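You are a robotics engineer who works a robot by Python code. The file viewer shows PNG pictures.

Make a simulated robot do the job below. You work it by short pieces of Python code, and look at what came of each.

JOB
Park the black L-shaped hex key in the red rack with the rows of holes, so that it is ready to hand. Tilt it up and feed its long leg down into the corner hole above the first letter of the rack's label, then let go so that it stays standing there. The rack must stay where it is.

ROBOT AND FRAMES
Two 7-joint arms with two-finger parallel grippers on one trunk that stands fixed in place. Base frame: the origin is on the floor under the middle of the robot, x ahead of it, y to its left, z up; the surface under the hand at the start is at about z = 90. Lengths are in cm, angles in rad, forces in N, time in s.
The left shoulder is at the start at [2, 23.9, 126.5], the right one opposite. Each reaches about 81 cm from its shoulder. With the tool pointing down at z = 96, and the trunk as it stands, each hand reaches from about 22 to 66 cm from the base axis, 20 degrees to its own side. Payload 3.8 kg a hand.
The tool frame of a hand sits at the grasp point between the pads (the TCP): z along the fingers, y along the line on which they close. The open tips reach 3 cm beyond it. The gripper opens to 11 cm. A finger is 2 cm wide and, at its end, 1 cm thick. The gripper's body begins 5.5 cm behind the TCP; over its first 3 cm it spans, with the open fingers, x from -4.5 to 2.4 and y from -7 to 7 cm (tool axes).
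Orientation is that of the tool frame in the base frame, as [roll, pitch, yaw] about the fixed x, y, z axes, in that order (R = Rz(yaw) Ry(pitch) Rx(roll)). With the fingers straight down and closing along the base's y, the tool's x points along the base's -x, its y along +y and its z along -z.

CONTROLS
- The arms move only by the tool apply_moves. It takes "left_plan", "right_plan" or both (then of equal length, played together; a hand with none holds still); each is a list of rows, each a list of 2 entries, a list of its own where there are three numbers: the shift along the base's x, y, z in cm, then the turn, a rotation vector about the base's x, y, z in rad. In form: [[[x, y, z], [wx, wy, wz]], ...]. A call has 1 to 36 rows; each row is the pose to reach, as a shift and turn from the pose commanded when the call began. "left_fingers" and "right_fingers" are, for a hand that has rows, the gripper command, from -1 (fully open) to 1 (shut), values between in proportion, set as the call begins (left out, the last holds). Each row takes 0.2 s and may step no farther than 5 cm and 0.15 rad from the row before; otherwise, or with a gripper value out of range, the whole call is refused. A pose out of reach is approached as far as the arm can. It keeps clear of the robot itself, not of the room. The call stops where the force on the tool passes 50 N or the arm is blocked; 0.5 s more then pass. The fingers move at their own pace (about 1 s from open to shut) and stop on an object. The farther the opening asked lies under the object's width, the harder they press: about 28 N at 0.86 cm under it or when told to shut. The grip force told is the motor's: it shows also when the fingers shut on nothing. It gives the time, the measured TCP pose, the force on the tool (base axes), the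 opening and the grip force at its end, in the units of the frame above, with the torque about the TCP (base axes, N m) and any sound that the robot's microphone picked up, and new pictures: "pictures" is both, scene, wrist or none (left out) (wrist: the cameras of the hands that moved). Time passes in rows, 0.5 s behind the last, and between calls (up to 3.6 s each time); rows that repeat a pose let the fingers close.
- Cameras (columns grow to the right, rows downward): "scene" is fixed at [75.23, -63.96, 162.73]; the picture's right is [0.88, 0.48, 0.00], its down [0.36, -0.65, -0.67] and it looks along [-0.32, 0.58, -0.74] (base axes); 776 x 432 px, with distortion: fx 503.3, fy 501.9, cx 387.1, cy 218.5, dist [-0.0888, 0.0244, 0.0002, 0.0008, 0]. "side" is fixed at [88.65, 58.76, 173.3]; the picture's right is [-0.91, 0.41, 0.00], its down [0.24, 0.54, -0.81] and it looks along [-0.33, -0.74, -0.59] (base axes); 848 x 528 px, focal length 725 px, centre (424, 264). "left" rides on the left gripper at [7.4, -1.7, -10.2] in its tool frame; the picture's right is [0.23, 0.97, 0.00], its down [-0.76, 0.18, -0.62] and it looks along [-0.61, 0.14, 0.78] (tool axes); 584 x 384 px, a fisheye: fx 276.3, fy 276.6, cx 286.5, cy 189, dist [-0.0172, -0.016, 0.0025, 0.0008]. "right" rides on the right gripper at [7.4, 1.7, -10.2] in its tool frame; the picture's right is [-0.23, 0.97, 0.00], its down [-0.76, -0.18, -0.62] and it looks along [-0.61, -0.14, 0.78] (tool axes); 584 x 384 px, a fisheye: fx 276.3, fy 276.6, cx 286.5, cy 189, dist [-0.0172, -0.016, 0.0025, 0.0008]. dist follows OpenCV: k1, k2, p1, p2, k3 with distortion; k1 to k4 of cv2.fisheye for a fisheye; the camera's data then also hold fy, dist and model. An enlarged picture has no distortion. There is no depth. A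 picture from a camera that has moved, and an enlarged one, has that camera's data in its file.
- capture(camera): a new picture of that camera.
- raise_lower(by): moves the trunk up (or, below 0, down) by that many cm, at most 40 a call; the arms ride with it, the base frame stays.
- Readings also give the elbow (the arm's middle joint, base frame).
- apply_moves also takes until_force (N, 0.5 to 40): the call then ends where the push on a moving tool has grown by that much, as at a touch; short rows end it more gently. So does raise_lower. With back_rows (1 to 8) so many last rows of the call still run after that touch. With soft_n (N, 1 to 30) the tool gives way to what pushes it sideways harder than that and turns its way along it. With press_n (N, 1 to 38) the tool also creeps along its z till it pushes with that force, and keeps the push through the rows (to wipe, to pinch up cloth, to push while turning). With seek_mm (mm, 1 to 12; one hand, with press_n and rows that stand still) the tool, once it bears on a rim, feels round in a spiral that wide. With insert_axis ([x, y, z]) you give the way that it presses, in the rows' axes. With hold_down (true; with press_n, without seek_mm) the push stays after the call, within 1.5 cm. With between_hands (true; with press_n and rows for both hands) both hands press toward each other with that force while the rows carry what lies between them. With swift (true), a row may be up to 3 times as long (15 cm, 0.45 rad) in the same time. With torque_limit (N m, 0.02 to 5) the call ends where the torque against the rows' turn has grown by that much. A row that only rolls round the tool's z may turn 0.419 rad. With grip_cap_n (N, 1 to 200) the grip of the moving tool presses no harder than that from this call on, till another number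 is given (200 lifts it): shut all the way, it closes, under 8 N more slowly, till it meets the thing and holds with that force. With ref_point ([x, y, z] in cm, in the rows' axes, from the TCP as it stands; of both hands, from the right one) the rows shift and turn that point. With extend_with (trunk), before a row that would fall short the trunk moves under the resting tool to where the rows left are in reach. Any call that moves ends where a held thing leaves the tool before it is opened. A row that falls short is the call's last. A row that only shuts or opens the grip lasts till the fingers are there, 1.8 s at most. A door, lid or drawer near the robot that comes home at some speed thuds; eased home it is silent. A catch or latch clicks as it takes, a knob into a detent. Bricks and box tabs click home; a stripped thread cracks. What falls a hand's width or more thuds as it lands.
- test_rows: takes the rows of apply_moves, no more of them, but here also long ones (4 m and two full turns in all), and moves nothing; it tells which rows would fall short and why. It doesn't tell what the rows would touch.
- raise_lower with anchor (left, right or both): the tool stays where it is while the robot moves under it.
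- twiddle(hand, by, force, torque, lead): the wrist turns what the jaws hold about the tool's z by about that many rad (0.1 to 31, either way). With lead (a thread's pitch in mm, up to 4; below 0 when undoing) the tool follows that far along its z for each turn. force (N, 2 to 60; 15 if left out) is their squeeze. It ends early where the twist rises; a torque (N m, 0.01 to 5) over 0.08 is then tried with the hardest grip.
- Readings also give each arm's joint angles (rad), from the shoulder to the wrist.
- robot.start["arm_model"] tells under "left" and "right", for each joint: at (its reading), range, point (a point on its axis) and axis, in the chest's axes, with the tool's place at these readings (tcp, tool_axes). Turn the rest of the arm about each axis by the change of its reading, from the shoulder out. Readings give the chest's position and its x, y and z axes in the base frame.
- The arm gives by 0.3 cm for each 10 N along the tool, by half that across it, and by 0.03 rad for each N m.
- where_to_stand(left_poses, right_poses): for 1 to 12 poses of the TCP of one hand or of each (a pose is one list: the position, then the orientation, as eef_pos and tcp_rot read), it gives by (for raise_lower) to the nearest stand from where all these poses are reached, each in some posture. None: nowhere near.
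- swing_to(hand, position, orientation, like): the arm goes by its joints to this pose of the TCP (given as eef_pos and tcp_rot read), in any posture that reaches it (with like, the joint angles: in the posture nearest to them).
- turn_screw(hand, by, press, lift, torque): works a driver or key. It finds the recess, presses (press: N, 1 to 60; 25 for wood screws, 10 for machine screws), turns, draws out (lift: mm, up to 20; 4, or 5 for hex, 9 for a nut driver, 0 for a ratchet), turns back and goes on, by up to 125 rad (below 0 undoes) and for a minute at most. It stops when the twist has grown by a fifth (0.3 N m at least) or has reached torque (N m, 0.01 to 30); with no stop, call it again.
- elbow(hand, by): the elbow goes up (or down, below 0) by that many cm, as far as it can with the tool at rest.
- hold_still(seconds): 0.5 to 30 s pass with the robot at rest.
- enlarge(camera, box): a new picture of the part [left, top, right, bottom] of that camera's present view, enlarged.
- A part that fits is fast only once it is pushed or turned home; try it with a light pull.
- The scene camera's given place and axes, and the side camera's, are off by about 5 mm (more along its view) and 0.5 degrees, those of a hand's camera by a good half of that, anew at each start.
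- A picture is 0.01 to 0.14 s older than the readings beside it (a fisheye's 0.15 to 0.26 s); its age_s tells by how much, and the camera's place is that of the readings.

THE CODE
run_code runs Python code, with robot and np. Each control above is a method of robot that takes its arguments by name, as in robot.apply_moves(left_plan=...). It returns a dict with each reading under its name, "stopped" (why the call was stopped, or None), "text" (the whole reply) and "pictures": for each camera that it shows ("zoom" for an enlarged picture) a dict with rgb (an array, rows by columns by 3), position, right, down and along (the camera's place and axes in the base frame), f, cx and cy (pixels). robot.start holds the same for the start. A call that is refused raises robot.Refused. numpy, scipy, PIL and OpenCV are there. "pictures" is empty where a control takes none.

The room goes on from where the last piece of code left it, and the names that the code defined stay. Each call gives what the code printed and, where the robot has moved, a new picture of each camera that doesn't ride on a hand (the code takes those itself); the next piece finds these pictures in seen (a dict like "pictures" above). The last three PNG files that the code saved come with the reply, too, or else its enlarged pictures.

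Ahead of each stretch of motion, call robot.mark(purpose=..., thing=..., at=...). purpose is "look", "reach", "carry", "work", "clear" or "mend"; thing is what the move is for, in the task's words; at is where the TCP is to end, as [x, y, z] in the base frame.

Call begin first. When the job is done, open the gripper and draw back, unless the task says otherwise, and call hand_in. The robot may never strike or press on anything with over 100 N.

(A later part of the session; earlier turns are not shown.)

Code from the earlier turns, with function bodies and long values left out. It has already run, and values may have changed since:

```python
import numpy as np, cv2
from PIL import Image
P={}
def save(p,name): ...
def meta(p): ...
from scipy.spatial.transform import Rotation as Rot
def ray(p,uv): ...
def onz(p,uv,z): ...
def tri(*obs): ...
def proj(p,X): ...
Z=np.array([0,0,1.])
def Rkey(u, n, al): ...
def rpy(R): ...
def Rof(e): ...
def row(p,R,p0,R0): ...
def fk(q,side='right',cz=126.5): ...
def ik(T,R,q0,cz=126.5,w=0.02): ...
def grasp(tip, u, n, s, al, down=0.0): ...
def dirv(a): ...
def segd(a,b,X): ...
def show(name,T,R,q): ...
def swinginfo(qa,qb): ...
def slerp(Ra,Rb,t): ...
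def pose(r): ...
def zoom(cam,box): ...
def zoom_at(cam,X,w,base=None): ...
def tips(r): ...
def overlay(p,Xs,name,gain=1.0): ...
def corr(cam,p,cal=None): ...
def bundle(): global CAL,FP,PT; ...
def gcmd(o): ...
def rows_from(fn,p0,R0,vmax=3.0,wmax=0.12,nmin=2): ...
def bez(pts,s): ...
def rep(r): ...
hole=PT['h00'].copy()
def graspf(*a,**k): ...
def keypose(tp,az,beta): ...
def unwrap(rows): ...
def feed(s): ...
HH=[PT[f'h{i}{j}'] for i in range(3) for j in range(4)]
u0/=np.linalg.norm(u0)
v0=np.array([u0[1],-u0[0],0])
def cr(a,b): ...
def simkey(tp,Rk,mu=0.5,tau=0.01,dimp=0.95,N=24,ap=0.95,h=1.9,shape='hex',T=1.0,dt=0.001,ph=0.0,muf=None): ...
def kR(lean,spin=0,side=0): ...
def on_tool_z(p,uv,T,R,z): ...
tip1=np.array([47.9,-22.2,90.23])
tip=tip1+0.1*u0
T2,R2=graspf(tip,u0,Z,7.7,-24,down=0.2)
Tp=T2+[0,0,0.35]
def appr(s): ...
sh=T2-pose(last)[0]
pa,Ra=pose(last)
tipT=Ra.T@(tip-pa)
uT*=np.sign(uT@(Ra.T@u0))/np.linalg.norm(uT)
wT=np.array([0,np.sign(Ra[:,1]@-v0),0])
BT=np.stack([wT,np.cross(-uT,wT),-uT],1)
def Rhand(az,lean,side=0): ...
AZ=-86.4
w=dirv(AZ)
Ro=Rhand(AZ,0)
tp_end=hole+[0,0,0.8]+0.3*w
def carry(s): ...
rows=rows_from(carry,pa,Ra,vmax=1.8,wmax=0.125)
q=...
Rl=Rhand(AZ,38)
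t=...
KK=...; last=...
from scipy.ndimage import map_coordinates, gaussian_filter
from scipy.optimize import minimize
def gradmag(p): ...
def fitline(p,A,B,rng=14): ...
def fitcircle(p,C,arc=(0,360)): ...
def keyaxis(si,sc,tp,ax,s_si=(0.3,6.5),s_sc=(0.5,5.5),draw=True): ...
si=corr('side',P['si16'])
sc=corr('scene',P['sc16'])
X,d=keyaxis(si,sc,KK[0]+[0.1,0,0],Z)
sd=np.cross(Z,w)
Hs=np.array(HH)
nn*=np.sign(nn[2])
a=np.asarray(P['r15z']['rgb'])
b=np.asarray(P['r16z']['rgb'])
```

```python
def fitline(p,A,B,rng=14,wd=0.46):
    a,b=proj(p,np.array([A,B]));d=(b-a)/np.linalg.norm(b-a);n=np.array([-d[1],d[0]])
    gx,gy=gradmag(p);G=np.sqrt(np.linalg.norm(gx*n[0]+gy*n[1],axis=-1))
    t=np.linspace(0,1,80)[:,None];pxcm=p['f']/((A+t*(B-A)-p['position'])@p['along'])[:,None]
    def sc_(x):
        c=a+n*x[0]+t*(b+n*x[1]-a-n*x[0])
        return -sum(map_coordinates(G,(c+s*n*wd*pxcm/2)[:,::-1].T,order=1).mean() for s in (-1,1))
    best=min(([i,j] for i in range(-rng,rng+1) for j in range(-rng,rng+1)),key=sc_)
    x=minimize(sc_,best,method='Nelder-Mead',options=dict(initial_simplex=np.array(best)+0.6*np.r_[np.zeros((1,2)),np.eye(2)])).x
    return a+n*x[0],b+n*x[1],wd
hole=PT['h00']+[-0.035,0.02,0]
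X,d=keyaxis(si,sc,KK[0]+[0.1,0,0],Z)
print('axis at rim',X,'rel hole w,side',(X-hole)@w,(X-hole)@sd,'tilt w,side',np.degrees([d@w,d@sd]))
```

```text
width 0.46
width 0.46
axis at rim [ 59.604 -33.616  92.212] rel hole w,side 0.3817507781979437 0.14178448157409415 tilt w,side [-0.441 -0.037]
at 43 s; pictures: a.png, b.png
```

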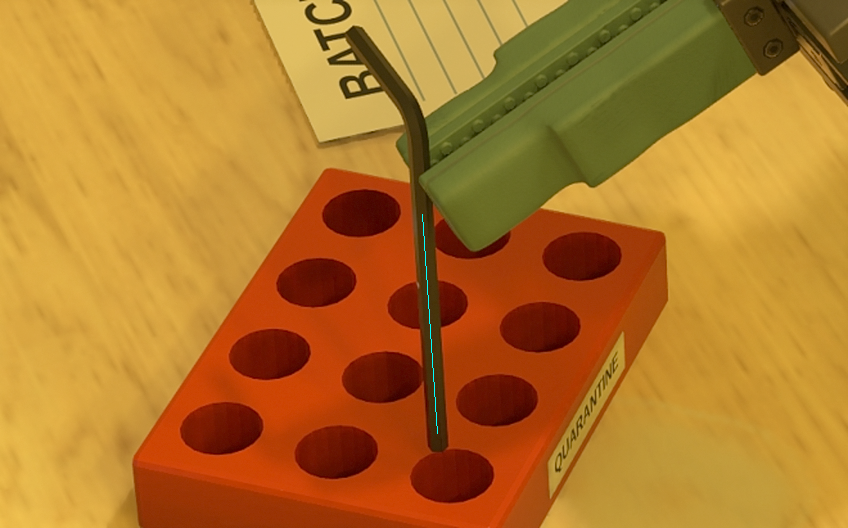

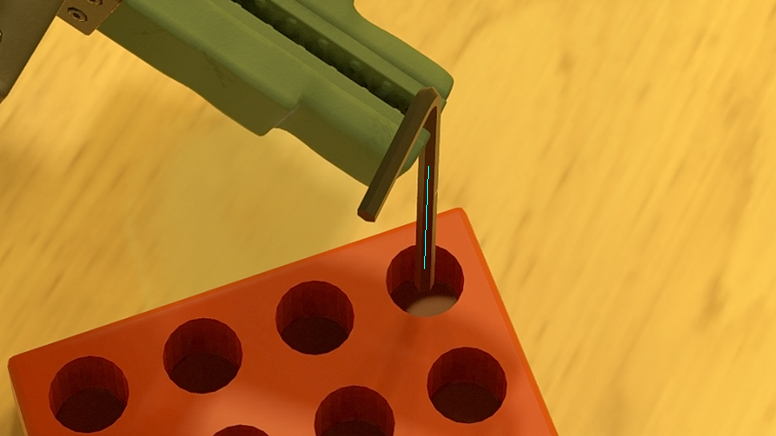

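```python
def rackpos():
    p=corr('scene',zoom('scene',[318,342,442,430]))
    return np.array([fitcircle(p,PT[k])[:2] for k in ('h10','h20','h02','h23')])
ref=rackpos();print(ref)
pa,Ra=pose(last)
D=0.40*w-0.14*sd+[0,0,-2.42]
rows=rows_from(lambda s:(pa+bez([0*D,-0.14*sd+[0,0,-2.0],-0.14*sd+[0,0,-2.42],D],s),Ra),pa,Ra,vmax=0.45)
robot.mark(purpose='carry',thing='black L-shaped hex key into the corner hole',at=list(map(float,pa+D)))
last=robot.apply_moves(right_plan=rows,until_force=3);rep(last);print(pa+D)
def look(tp,ax=Z,s_si=(1.6,6.5),s_sc=(2.4,5.5)):
    global si,sc
    si=corr('side',zoom_at('side',tp+5.5*ax,100));sc=corr('scene',zoom_at('scene',tp+5*ax+w,110))
    X,d=keyaxis(si,sc,tp,ax,s_si,s_sc)
    print('rim w,side',round((X-hole)@w,3),round((X-hole)@sd,3),'tilt w,side',np.degrees(np.arcsin([d@w,d@sd])))
    print('rack shift',(rackpos()-ref).round(3).tolist())
    return X,d
X,d=look(hole+0.76*w-[0,0,1.75])
P['r17z']=zoom('right',[210,70,370,230]);overlay(P['r17z'],None,'c.png',1.4)
```

```text
[[-0.059  0.027]
 [-0.033  0.035]
 [-0.032  0.014]
 [-0.002  0.015]]
t: 44.9
right_eef_pos: [56.55, -34.21, 98.52]
right_tcp_rot: [-3.141, -1.153, 0.064]
right_contact_force: [-0.1, 0.3, 0.7]
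right_moment: [-0.02, -0.01, 0.01]
right_opening: 0.35
right_grip_force: 27.7
right_joint angles: [1.272, 1.192, -1.573, 1.916, 0.194, -0.674, -1.74]
right_elbow: [16.0, -52.81, 113.41]
right joints allow a turn about the tool's z of: [6.283, -1.92]
chest position: [0.12, 0.09, 117.72]
[ 56.455 -34.138  98.55 ]
width 0.46
width 0.46
rim w,side 0.689 0.057 tilt w,side [-0.449 -0.004]
rack shift [[-0.0, -0.0], [0.001, -0.001], [0.0, 0.0], [0.0, 0.0]]
at 45 s; pictures: scene, side, a.png, b.png, c.png
```

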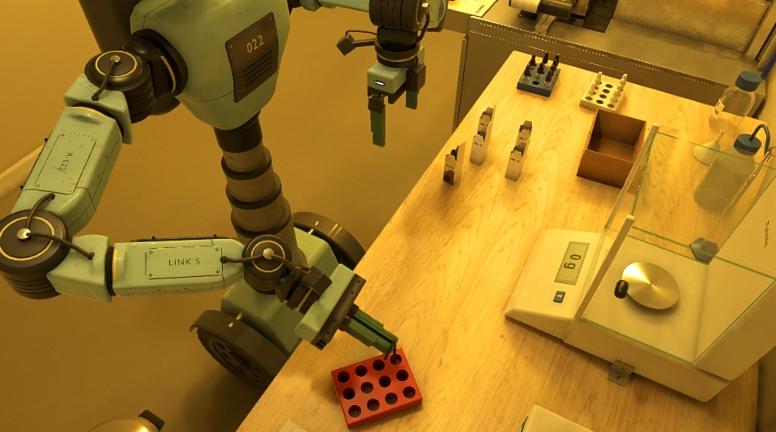

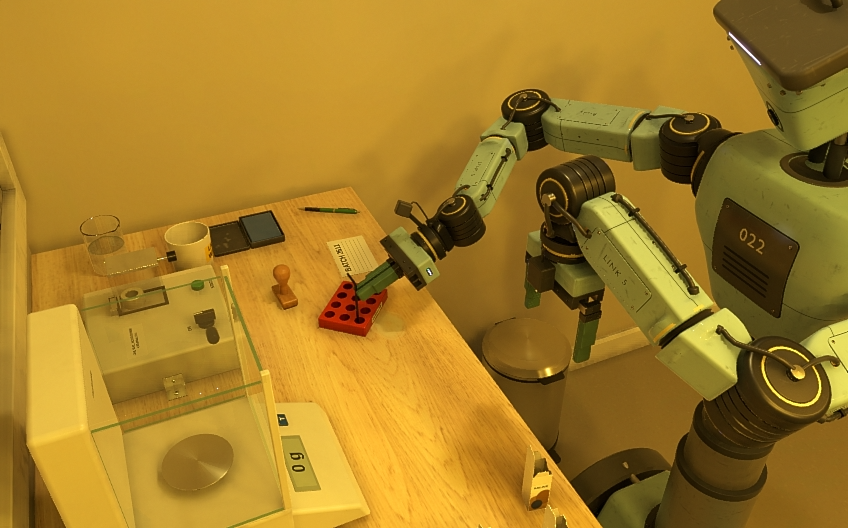

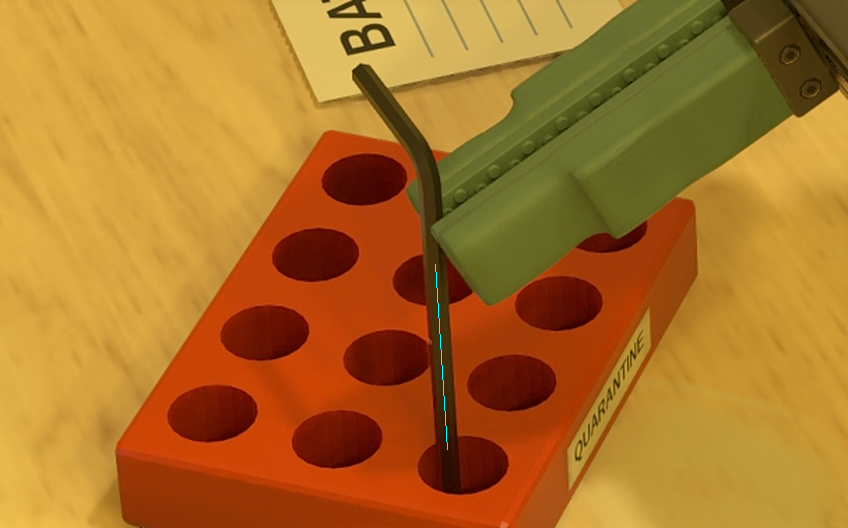

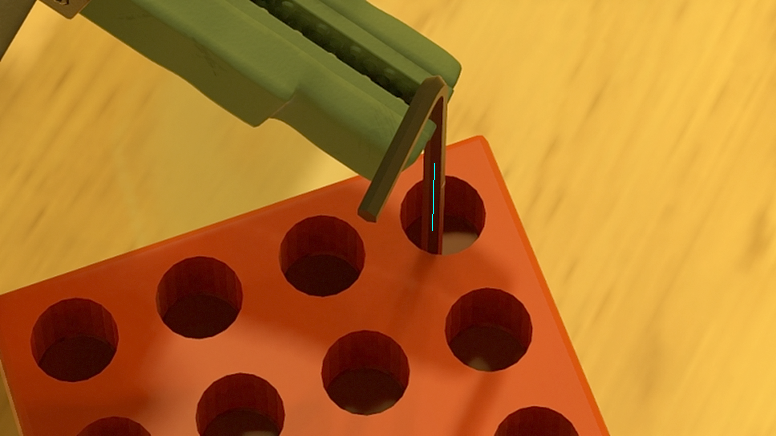

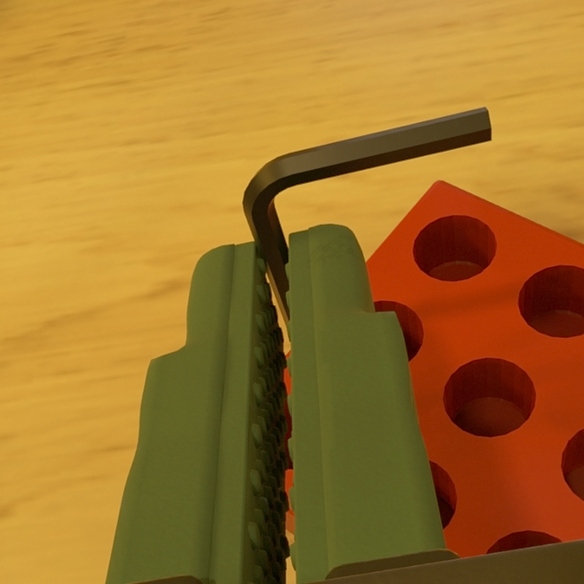

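```python
D=0.15*w-0.05*sd
last=robot.apply_moves(right_plan=[[list(map(float,D*f)),[0,0,0]] for f in (0.5,1)]);rep(last)
X,d=look(hole+0.82*w-[0,0,1.75])
```

```text
t: 45.6
right_eef_pos: [56.51, -34.36, 98.59]
right_tcp_rot: [-3.139, -1.153, 0.062]
right_contact_force: [0.4, -0.7, 0.7]
right_moment: [0.05, -0.02, 0.01]
right_opening: 0.35
right_grip_force: 28.4
right_joint angles: [1.272, 1.197, -1.573, 1.916, 0.194, -0.668, -1.742]
right_elbow: [15.82, -52.79, 113.48]
right joints allow a turn about the tool's z of: [6.283, -1.92]
chest position: [0.12, 0.09, 117.72]
width 0.46
width 0.46
rim w,side 0.85 -0.006 tilt w,side [-0.19   0.009]
rack shift [[-0.0, -0.0], [0.001, -0.001], [0.0, 0.0], [0.0, 0.0]]
at 46 s; pictures: scene, side, a.png, b.png
```

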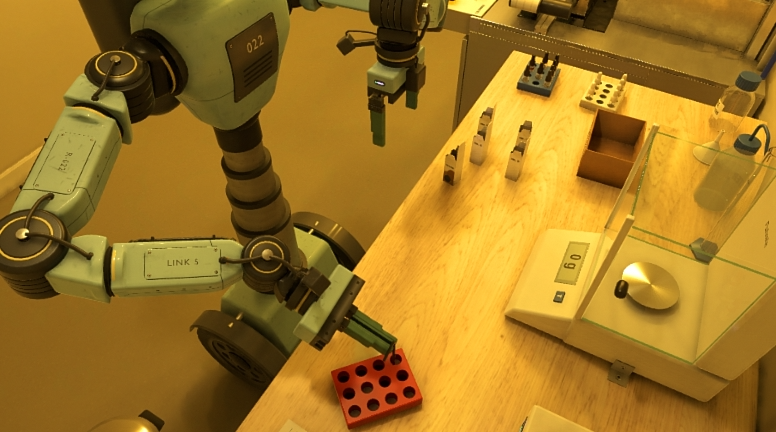

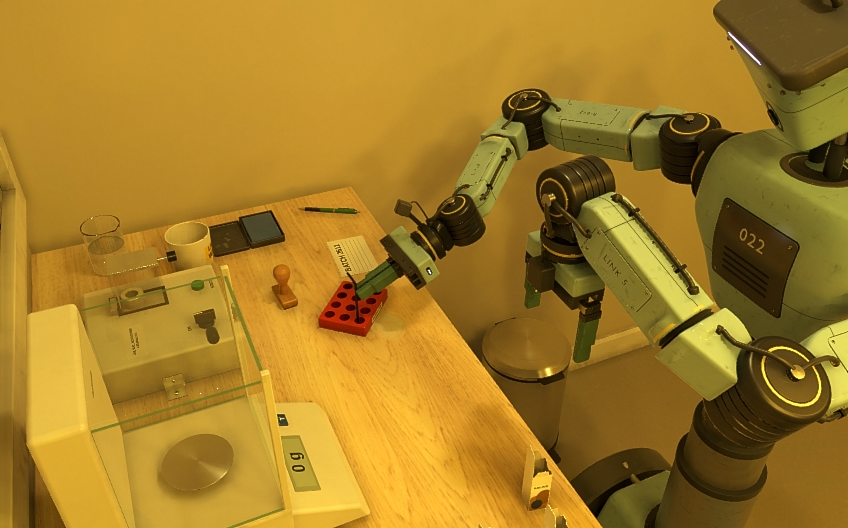

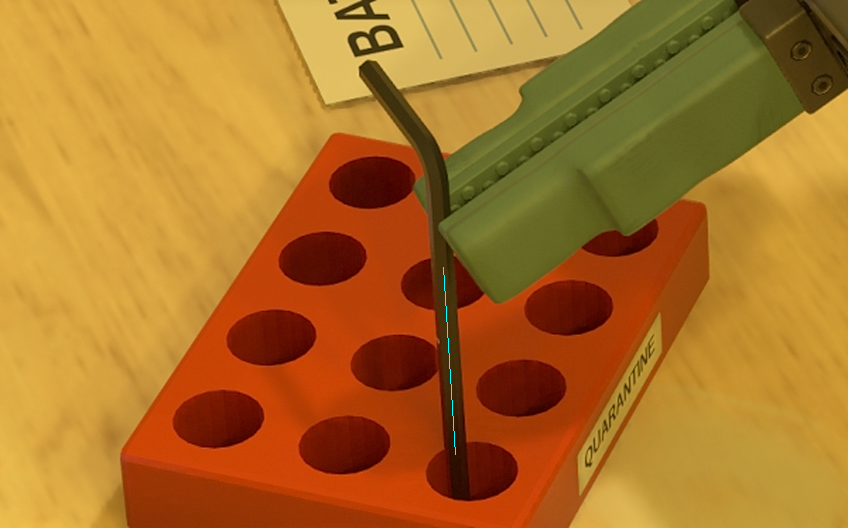

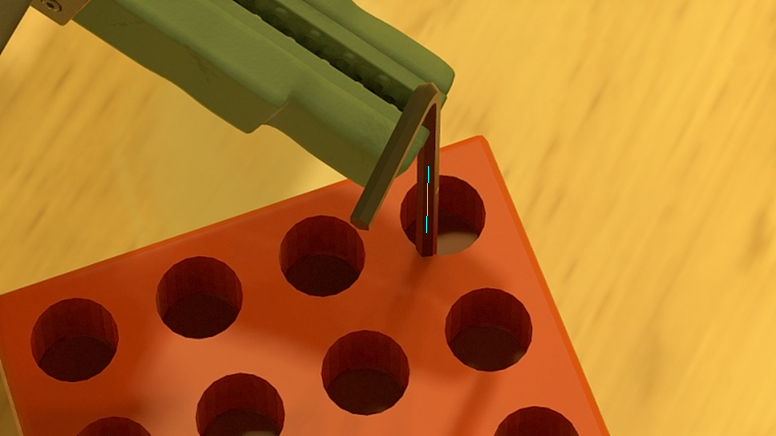

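```python
D=0.25*w
last=robot.apply_moves(right_plan=[[list(map(float,D*f)),[0,0,0]] for f in (0.4,0.75,1)]);rep(last)
X,d=look(hole+1.08*w-[0,0,1.75])
P['r19z']=zoom('right',[210,70,370,230]);overlay(P['r19z'],None,'c.png',1.4)
```

```text
t: 46.5
right_eef_pos: [56.59, -34.52, 98.44]
right_tcp_rot: [-3.136, -1.154, 0.062]
right_contact_force: [0.1, 2.4, 2.1]
right_moment: [0.06, -0.1, 0.07]
right_opening: 0.38
right_grip_force: 28.3
right_joint angles: [1.269, 1.203, -1.571, 1.915, 0.187, -0.658, -1.737]
right_elbow: [15.71, -52.91, 113.43]
right joints allow a turn about the tool's z of: [6.283, -1.92]
chest position: [0.1, 0.11, 117.72]
width 0.46
width 0.46
rim w,side 0.971 -0.072 tilt w,side [ 0.335 -0.054]
rack shift [[-0.001, -0.003], [0.0, -0.002], [0.001, -0.005], [-0.001, -0.002]]
at 47 s; pictures: scene, side, a.png, b.png, c.png
```

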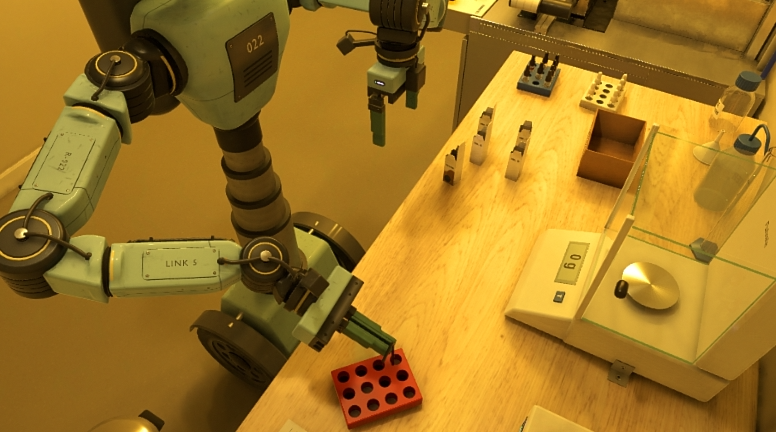

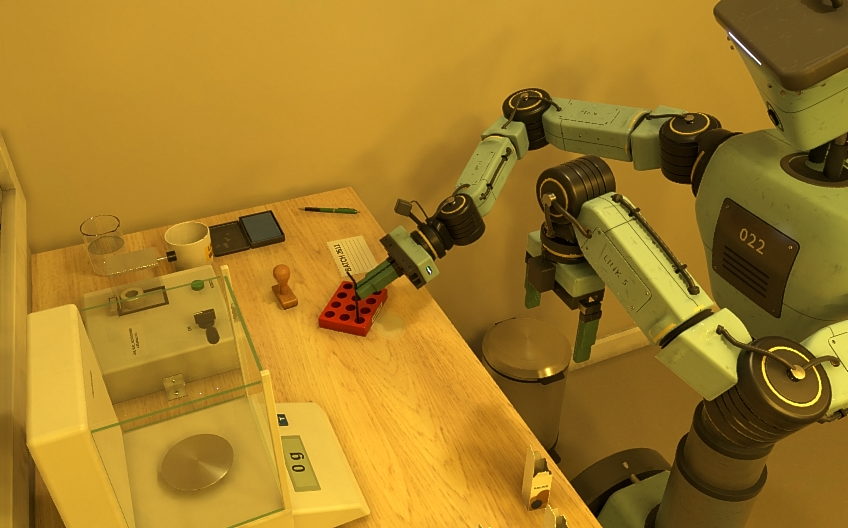

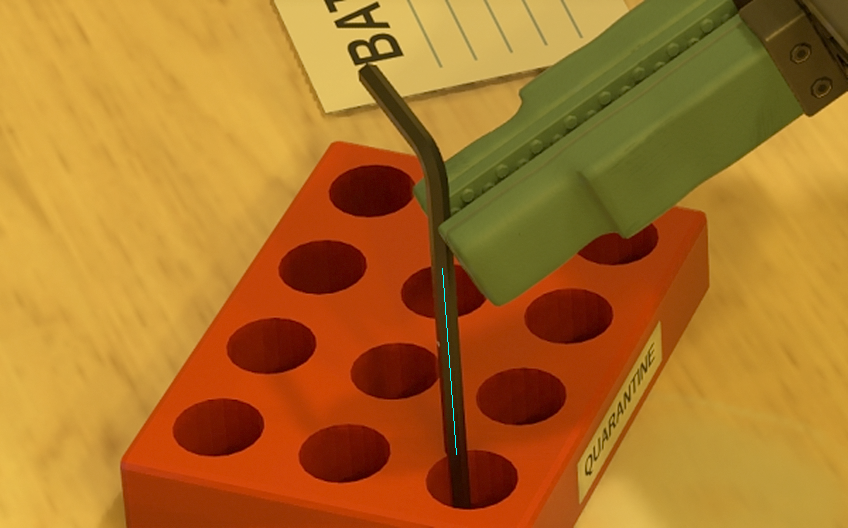

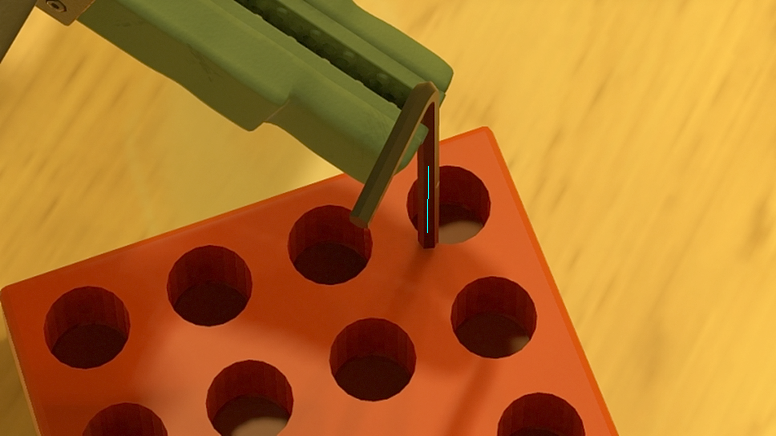

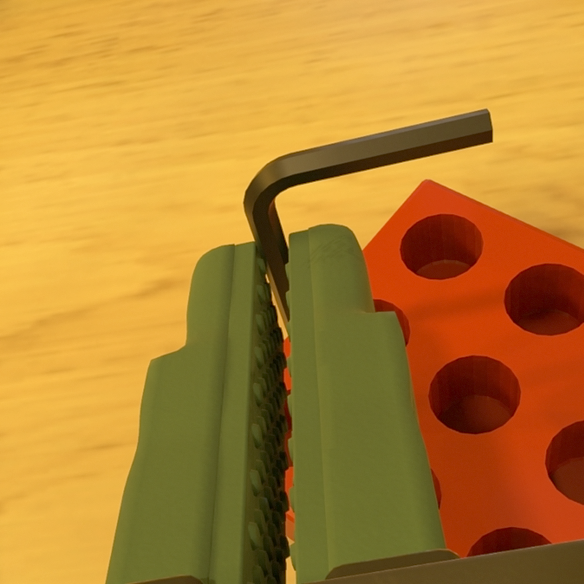

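```python
print('se before',tri((si,(369,71)),(sc,(358,219))))
si19,sc19=si,sc
last=robot.apply_moves(right_plan=[[[0,0,0.12],[0,0,0]]]*3);rep(last)
X,d=look(hole+1.08*w-[0,0,1.75])
def track(p0,p1,uv,r=14):
    a=np.asarray(p0['rgb'],np.float32);b=np.asarray(p1['rgb'],np.float32);u,v=map(int,uv)
    T=a[v-r:v+r+1,u-r:u+r+1];m=cv2.matchTemplate(b,T,cv2.TM_CCOEFF_NORMED);j,i=np.unravel_index(m.argmax(),m.shape)
    sub=lambda l,c,h:0.5*(l-h)/(l-2*c+h)
    return np.array([i+r+sub(*m[j,i-1:i+2]),j+r+sub(*m[j-1:j+2,i])])
a=track(si19,si,(369,71));b=track(sc19,sc,(358,219));print(a,b,'se now',tri((si,a),(sc,b)))
```

```text
se before (array([ 59.619, -37.661,  99.662]), [0.017, 0.017])
t: 47.2
right_eef_pos: [56.39, -34.62, 98.48]
right_tcp_rot: [-3.138, -1.152, 0.063]
right_contact_force: [0.7, 0.6, 0.8]
right_mean force: [-0.26, 1.09, 1.08]
right_moment: [0.06, 0.0, 0.03]
right_opening: 0.38
right_grip_force: 28.2
right_joint angles: [1.272, 1.203, -1.573, 1.913, 0.195, -0.66, -1.744]
right_elbow: [15.71, -52.91, 113.43]
right joints allow a turn about the tool's z of: [6.283, -1.92]
chest position: [0.11, 0.1, 117.72]
width 0.46
width 0.46
rim w,side 1.0 -0.055 tilt w,side [ 1.162 -0.138]
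rack shift [[-0.011, -0.05], [-0.01, -0.048], [-0.008, -0.05], [-0.011, -0.05]]
[367.201  70.822] [357.786 221.598] se now (array([ 59.641, -37.705,  99.645]), [0.014, 0.014])
at 47 s; pictures: scene, side, a.png, b.png
```

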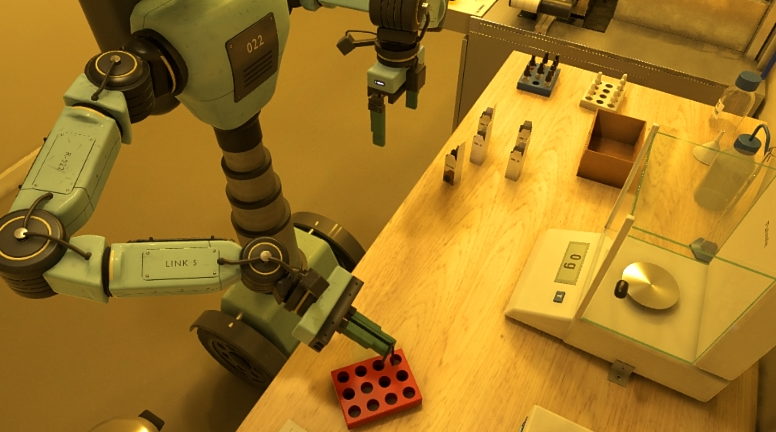

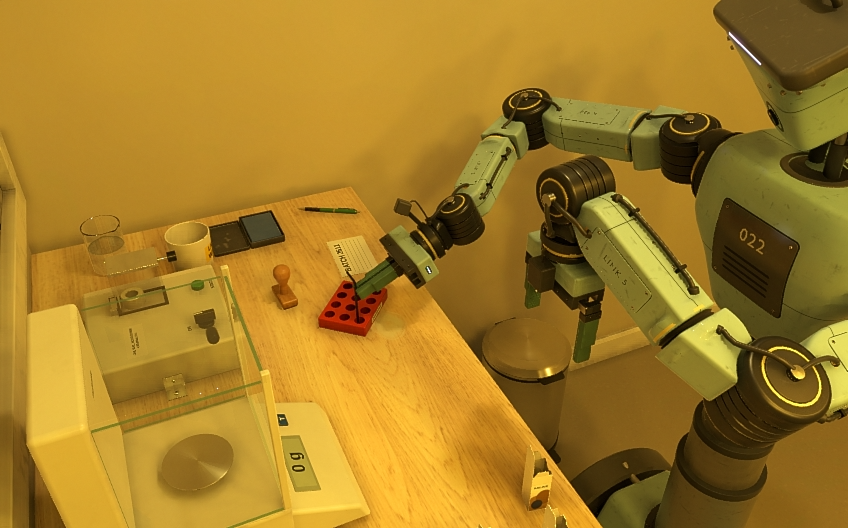

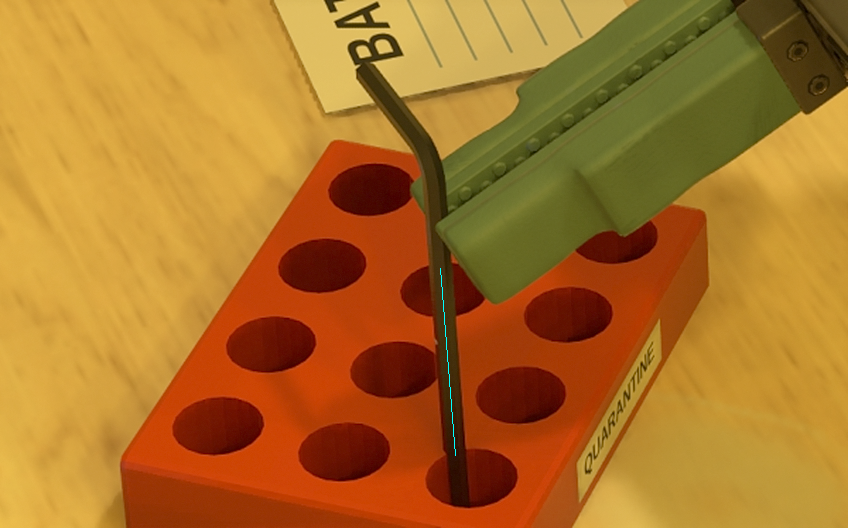

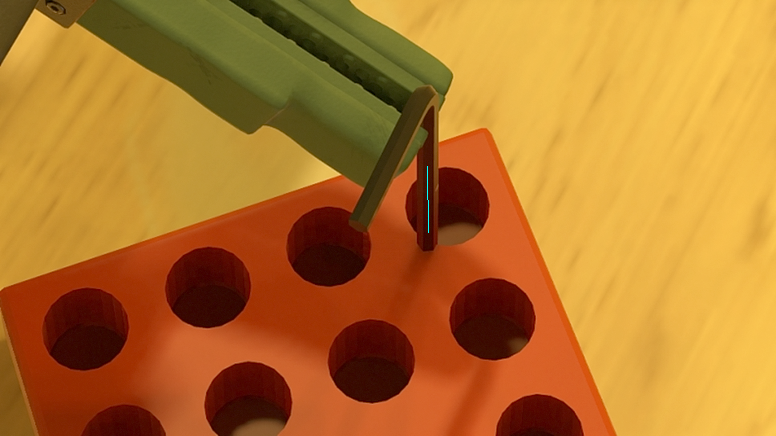

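```python
P['r20z']=zoom('right',[230,85,350,165])
pa,Ra=pose(last)
robot.mark(purpose='clear',thing='black L-shaped hex key',at=list(map(float,pa)))
last=robot.apply_moves(right_plan=[[[0,0,0],[0,0,0]]],right_fingers=gcmd(0.95));rep(last)
si20,sc20=si,sc
X,d=look(hole+1.08*w-[0,0,1.75])
a=track(si19,si,(369,71));b=track(sc19,sc,(358,219));print(a,b,'se now',tri((si,a),(sc,b)))
P['r21z']=zoom('right',[230,85,350,165]);overlay(P['r21z'],None,'c.png',1.4)
```

```text
t: 47.8
right_eef_pos: [56.39, -34.64, 98.47]
right_tcp_rot: [-3.138, -1.152, 0.063]
right_contact_force: [-0.7, 0.5, -0.9]
right_mean force: [0.1, 0.29, 0.11]
right_moment: [0.0, 0.03, -0.01]
right_opening: 0.91
right_grip_force: 0.2
right_joint angles: [1.272, 1.204, -1.573, 1.913, 0.195, -0.66, -1.744]
right_elbow: [15.71, -52.91, 113.43]
right joints allow a turn about the tool's z of: [6.283, -1.92]
chest position: [0.12, 0.09, 117.72]
width 0.46
width 0.46
rim w,side 1.069 -0.014 tilt w,side [2.595 1.586]
rack shift [[-0.009, -0.057], [-0.009, -0.052], [-0.007, -0.055], [-0.011, -0.054]]
[385.754 115.225] [369.514 228.52 ] se now (array([ 59.568, -37.304,  98.709]), [0.139, 0.139])
at 48 s; pictures: scene, side, a.png, b.png, c.png
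```

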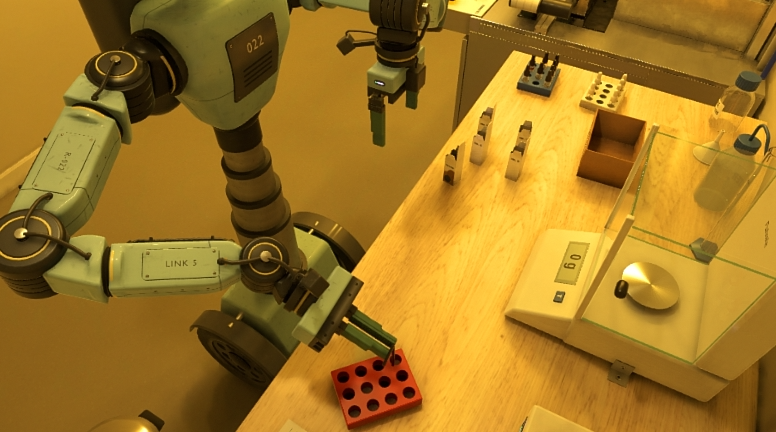

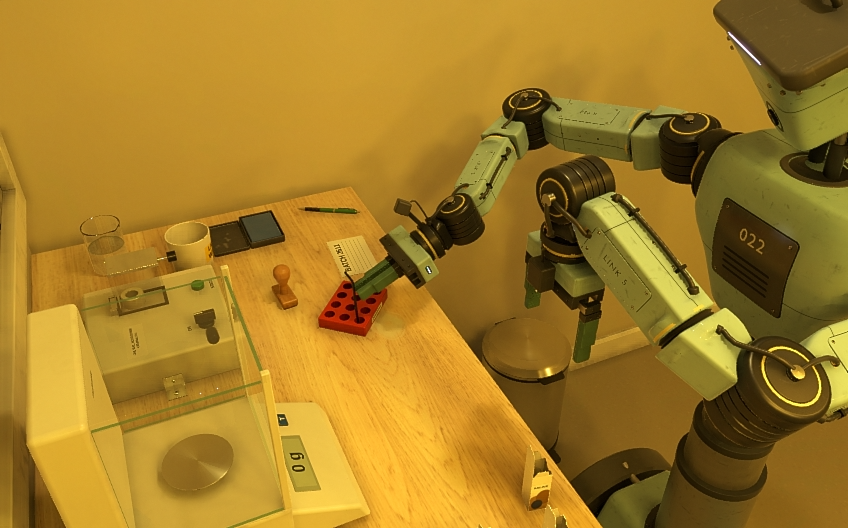

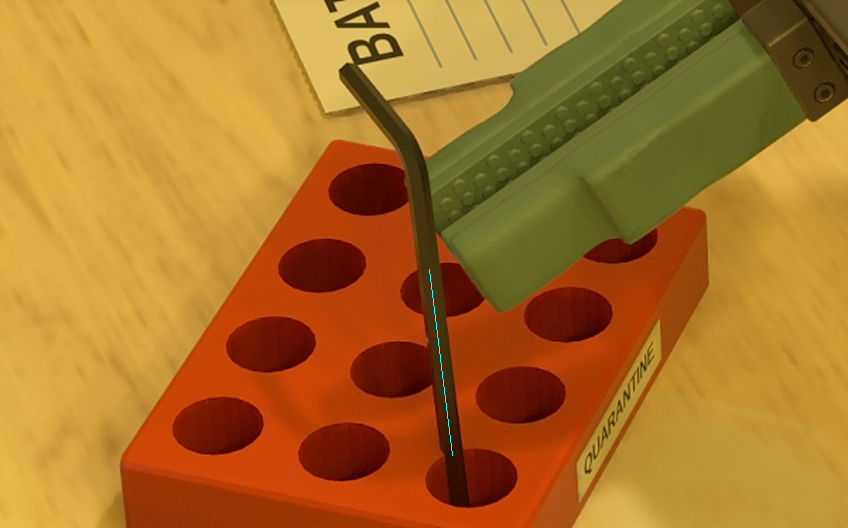

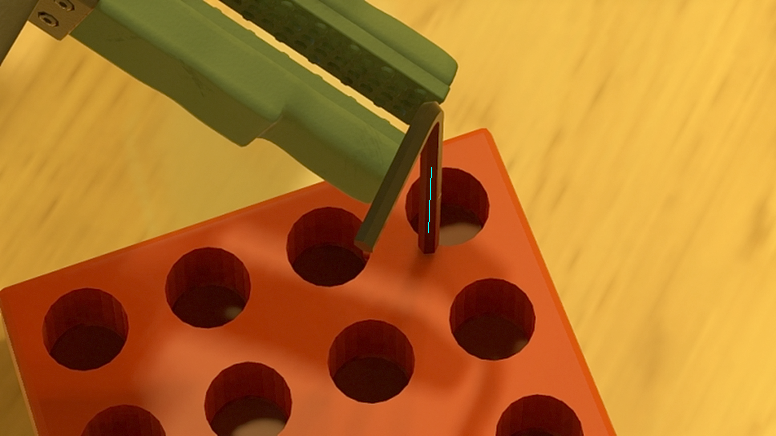

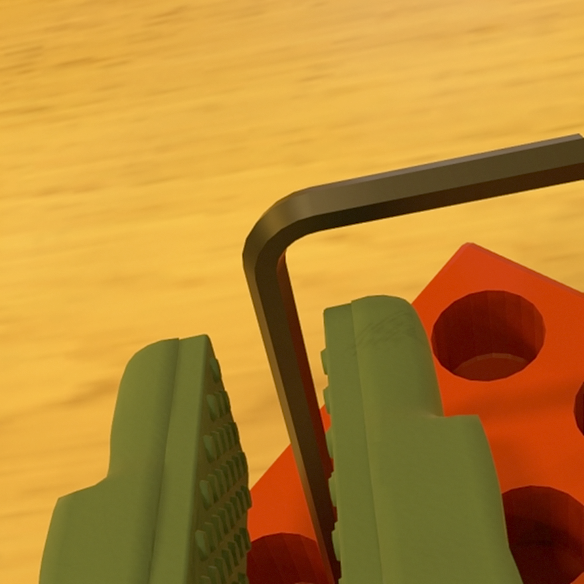

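```python
se1,e=tri((si,(349,71)),(sc,(366,247)));print(se1,e,'shift w,side',(se1-[59.641,-37.705,99.645])@w,(se1-[59.641,-37.705,99.645])@sd)
T,R=pose(last);C=T+R@[1,0.455,3]
for p0,p1,uv in ((si20,si,(825,45)),(sc20,sc,(25,15))): pass
overlay(P['r20z'],None,'a.png',1.4)
P['r21y']=zoom('right',[262,105,312,155]);overlay(P['r21y'],None,'b.png',1.6)
P['sc21y']=zoom_at('scene',C,50);overlay(P['sc21y'],None,'c.png',1.5)
print(meta(P['r20z']),meta(P['r21z']))
```

```text
[ 59.968 -38.029  99.5  ] [0.057, 0.057] shift w,side 0.3442373997926609 0.30592764584969423
{'position': array([ 50.19, -36.67, 109.36]), 'right': array([-0.029, -0.978, -0.208]), 'down': array([-0.889,  0.12 , -0.442]), 'along': array([ 0.457,  0.172, -0.873]), 'f': 1253.3, 'cx': 274.1, 'cy': 599.7, 'age_s': 0.235} {'position': array([ 50.19, -36.69, 109.34]), 'right': array([-0.03 , -0.978, -0.208]), 'down': array([-0.889,  0.121, -0.441]), 'along': array([ 0.457,  0.172, -0.873]), 'f': 1253.3, 'cx': 274.1, 'cy': 599.7, 'age_s': 0.236}
at 48 s; pictures: a.png, b.png, c.png
```

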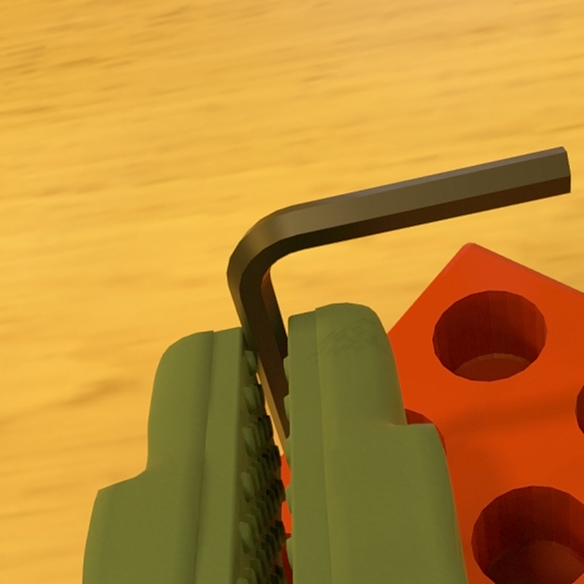

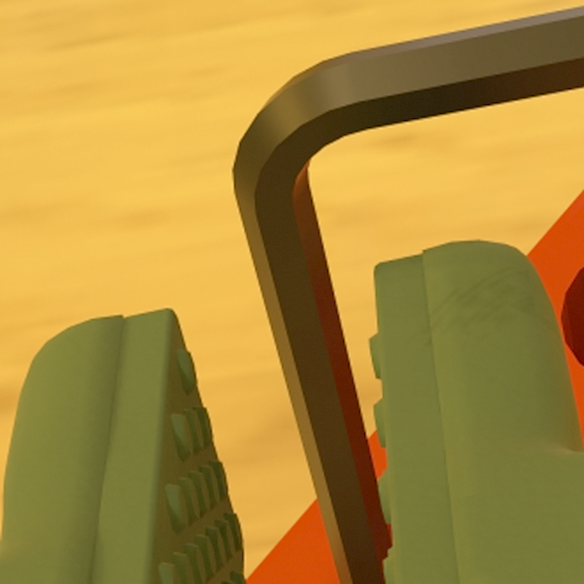

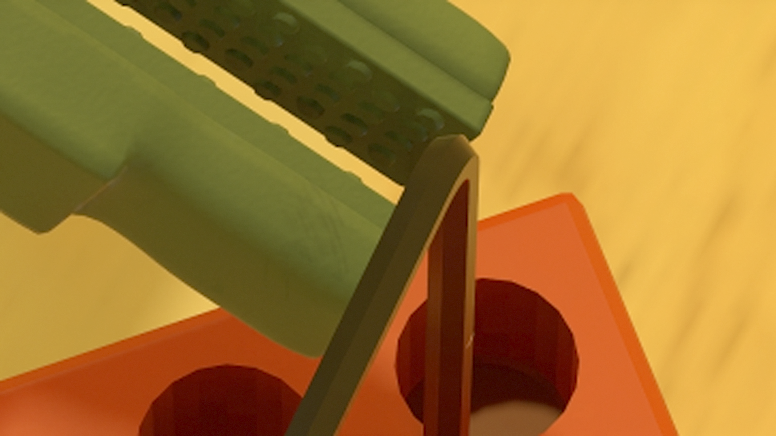

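```python
A0=zoom('right',[230,85,350,165])
print('since release',track(P['r21z'],A0,(275,235),r=45))
last=robot.hold_still(seconds=3);rep(last)
A1=zoom('right',[230,85,350,165])
print('key',track(P['r21z'],A1,(275,235),r=45),'rack',track(P['r21z'],A1,(485,320),r=45))
si21,sc21=si,sc
X,d=look(hole+1.08*w-[0,0,1.75])
print(track(si21,si,(352,76)),track(sc21,sc,(368,240)))
overlay(A1,None,'c.png',1.4)
```

```text
since release [274.998 235.006]
t: 50.8
right_eef_pos: [56.39, -34.63, 98.48]
right_tcp_rot: [-3.138, -1.152, 0.063]
right_contact_force: [0.0, 0.1, -0.4]
right_mean force: [0.03, -0.05, 0.11]
right_moment: [-0.01, -0.01, 0.01]
right_opening: 0.91
right_grip_force: 0.1
right_joint angles: [1.272, 1.203, -1.573, 1.913, 0.195, -0.66, -1.744]
right_elbow: [15.71, -52.91, 113.43]
chest position: [0.12, 0.09, 117.72]
key [281.069 229.715] rack [486.57  320.297]
width 0.46
width 0.46
rim w,side 1.063 -0.009 tilt w,side [2.597 1.721]
rack shift [[-0.009, -0.057], [-0.009, -0.052], [-0.008, -0.056], [-0.011, -0.054]]
[351.02   76.348] [369.333 240.254]
at 51 s; pictures: scene, side, a.png, b.png, c.png
```

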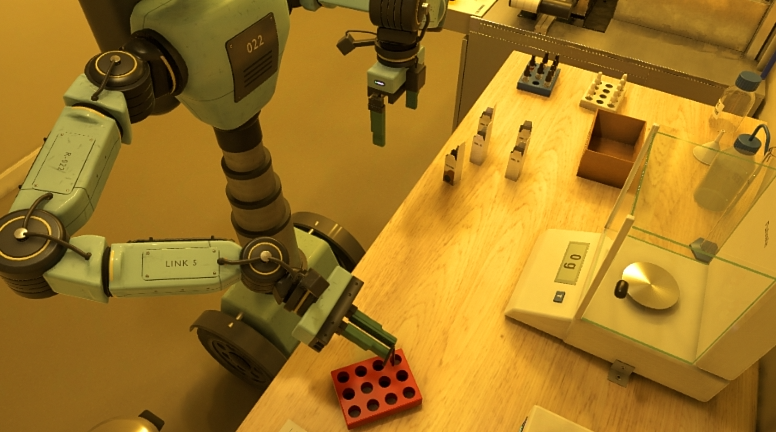

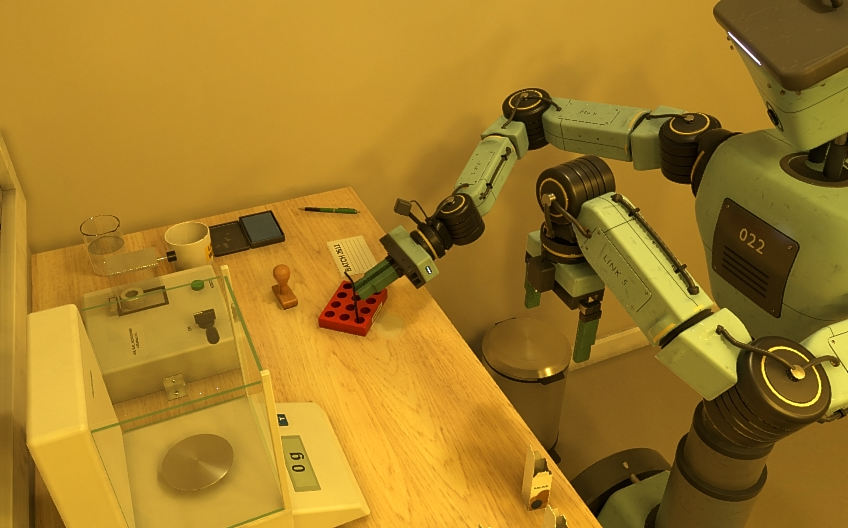

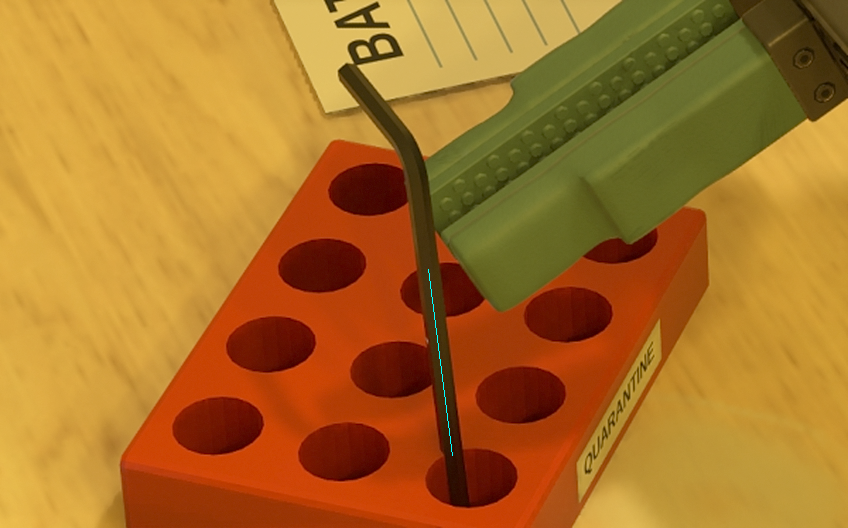

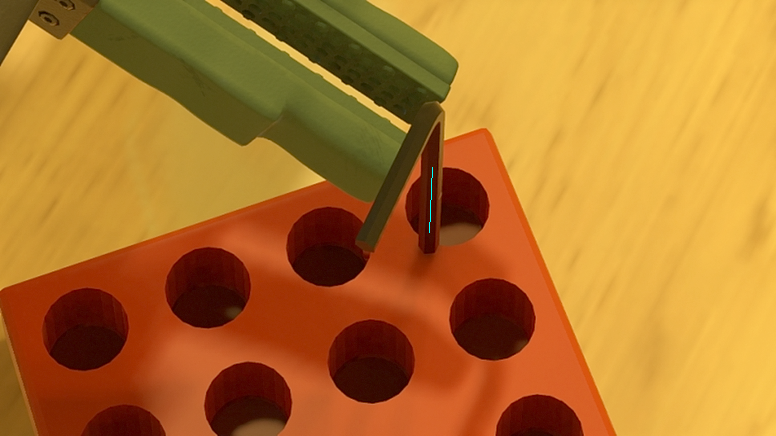

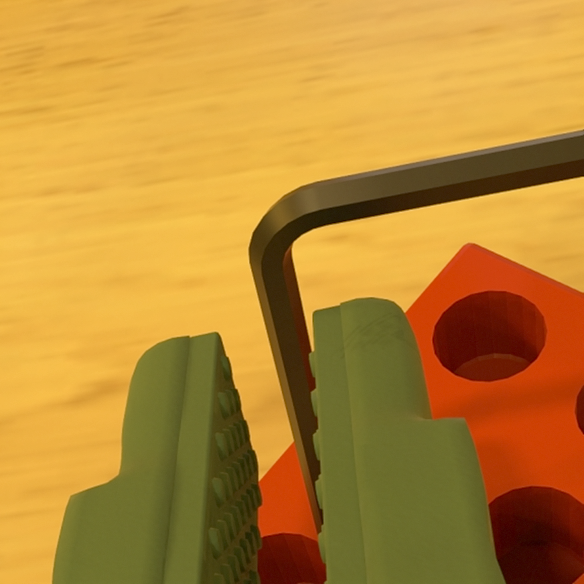

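```python
rows=[[list(map(float,a*w+b*sd)),[0,0,0]] for a,b in ((0.08,0.06),(0.16,0.18),(0.23,0.32))]
last=robot.apply_moves(right_plan=rows);rep(last)
si22,sc22=si,sc
X,d=look(hole+1.08*w-[0,0,1.75])
print(track(si21,si,(352,76)),track(sc21,sc,(368,240)))
A2=zoom('right',[230,85,350,165]);overlay(A2,None,'c.png',1.4)
```

```text
t: 51.7
right_eef_pos: [56.56, -34.86, 98.57]
right_tcp_rot: [-3.138, -1.152, 0.063]
right_contact_force: [-0.5, 0.0, 0.2]
right_moment: [-0.01, 0.02, -0.03]
right_opening: 0.91
right_grip_force: 0.1
right_joint angles: [1.278, 1.201, -1.573, 1.904, 0.206, -0.654, -1.752]
right_elbow: [15.58, -53.1, 113.69]
right joints allow a turn about the tool's z of: [6.283, -1.92]
chest position: [0.12, 0.09, 117.72]
width 0.46
width 0.46
rim w,side 1.073 -0.016 tilt w,side [2.871 1.553]
rack shift [[-0.008, -0.056], [-0.009, -0.052], [-0.007, -0.057], [-0.011, -0.054]]
[351.831  75.84 ] [367.    241.722]
at 52 s; pictures: scene, side, a.png, b.png, c.png
```

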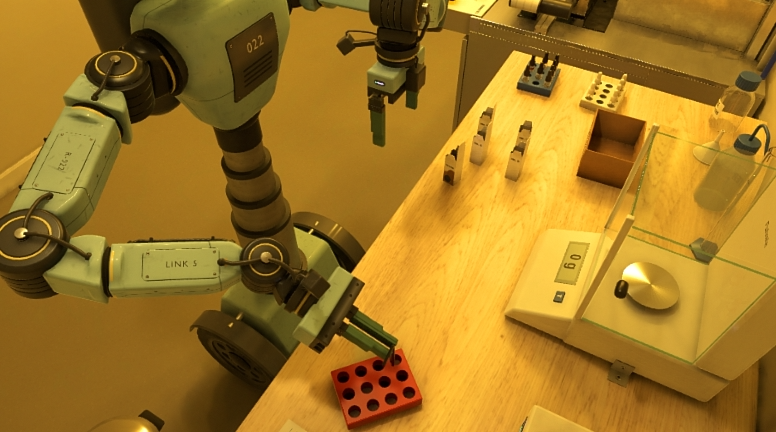

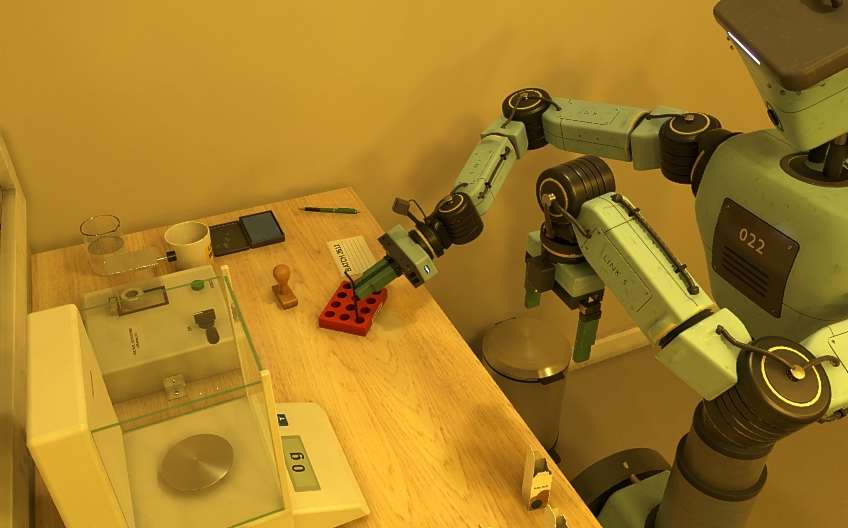

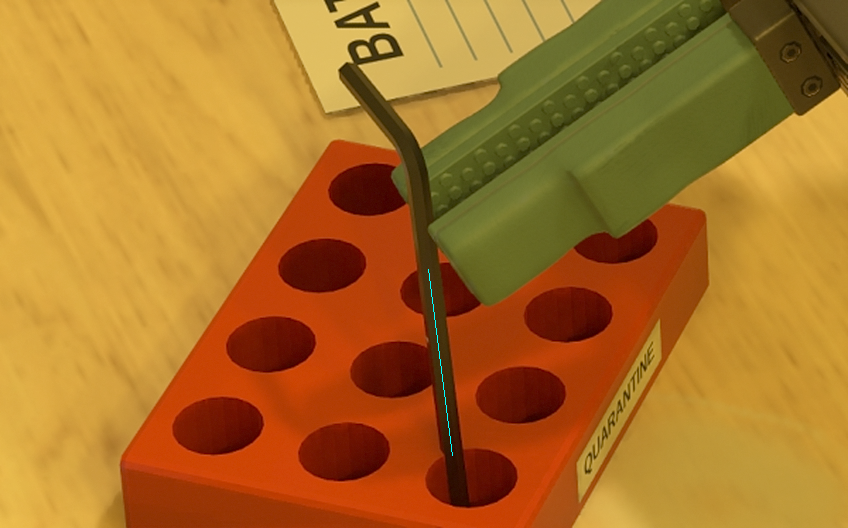

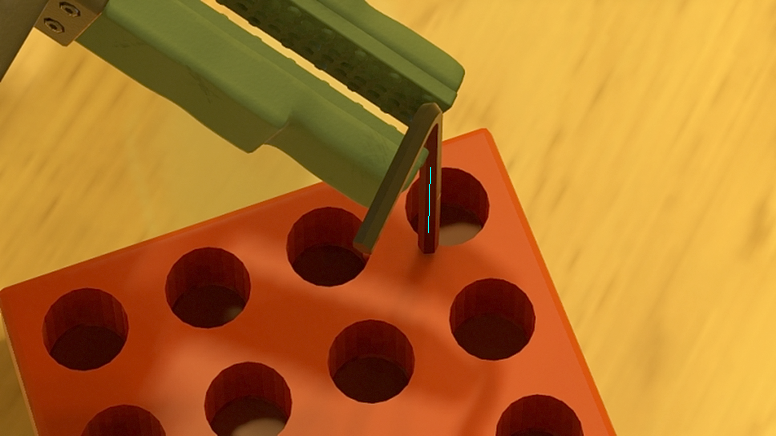

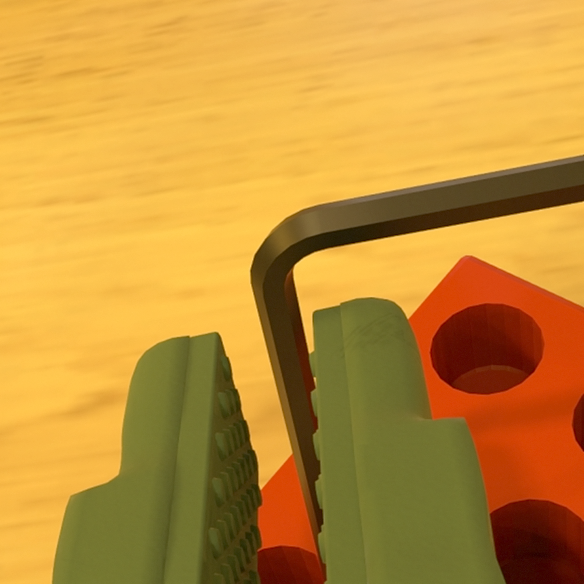

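```python
rows=[[list(map(float,a*w+0.15*a*sd)),[0,0,0]] for a in (0.11,0.22,0.34,0.45)]
last=robot.apply_moves(right_plan=rows);rep(last)
si23,sc23=si,sc
X,d=look(hole+1.08*w-[0,0,1.75])
print('tip w,side',(X-1.85*d-hole)@w,(X-1.85*d-hole)@sd)
print(track(si21,si,(352,76)),track(sc21,sc,(368,240)))
A3=zoom('right',[230,85,350,165]);overlay(A3,None,'c.png',1.4)
print('key in hand view',track(P['r20z'],A2,(258,250),r=45),track(P['r20z'],A3,(258,250),r=45))
```

```text
t: 52.7
right_eef_pos: [56.95, -35.0, 98.66]
right_tcp_rot: [-3.139, -1.152, 0.063]
right_contact_force: [0.1, -0.2, 0.1]
right_moment: [0.01, -0.02, -0.01]
right_opening: 0.91
right_grip_force: 0.0
right_joint angles: [1.279, 1.203, -1.574, 1.892, 0.211, -0.641, -1.758]
right_elbow: [15.58, -53.1, 113.69]
right joints allow a turn about the tool's z of: [6.283, -1.92]
chest position: [0.12, 0.09, 117.72]
width 0.46
width 0.46
rim w,side 1.077 -0.017 tilt w,side [6.764 3.293]
rack shift [[-0.008, -0.057], [-0.009, -0.052], [-0.009, -0.056], [-0.011, -0.054]]
tip w,side 0.8595270619847258 -0.12342904170509707
[331.183  76.974] [375.178 258.407]
key in hand view [280.957 249.878] [249.807 271.994]
at 53 s; pictures: scene, side, a.png, b.png, c.png
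```

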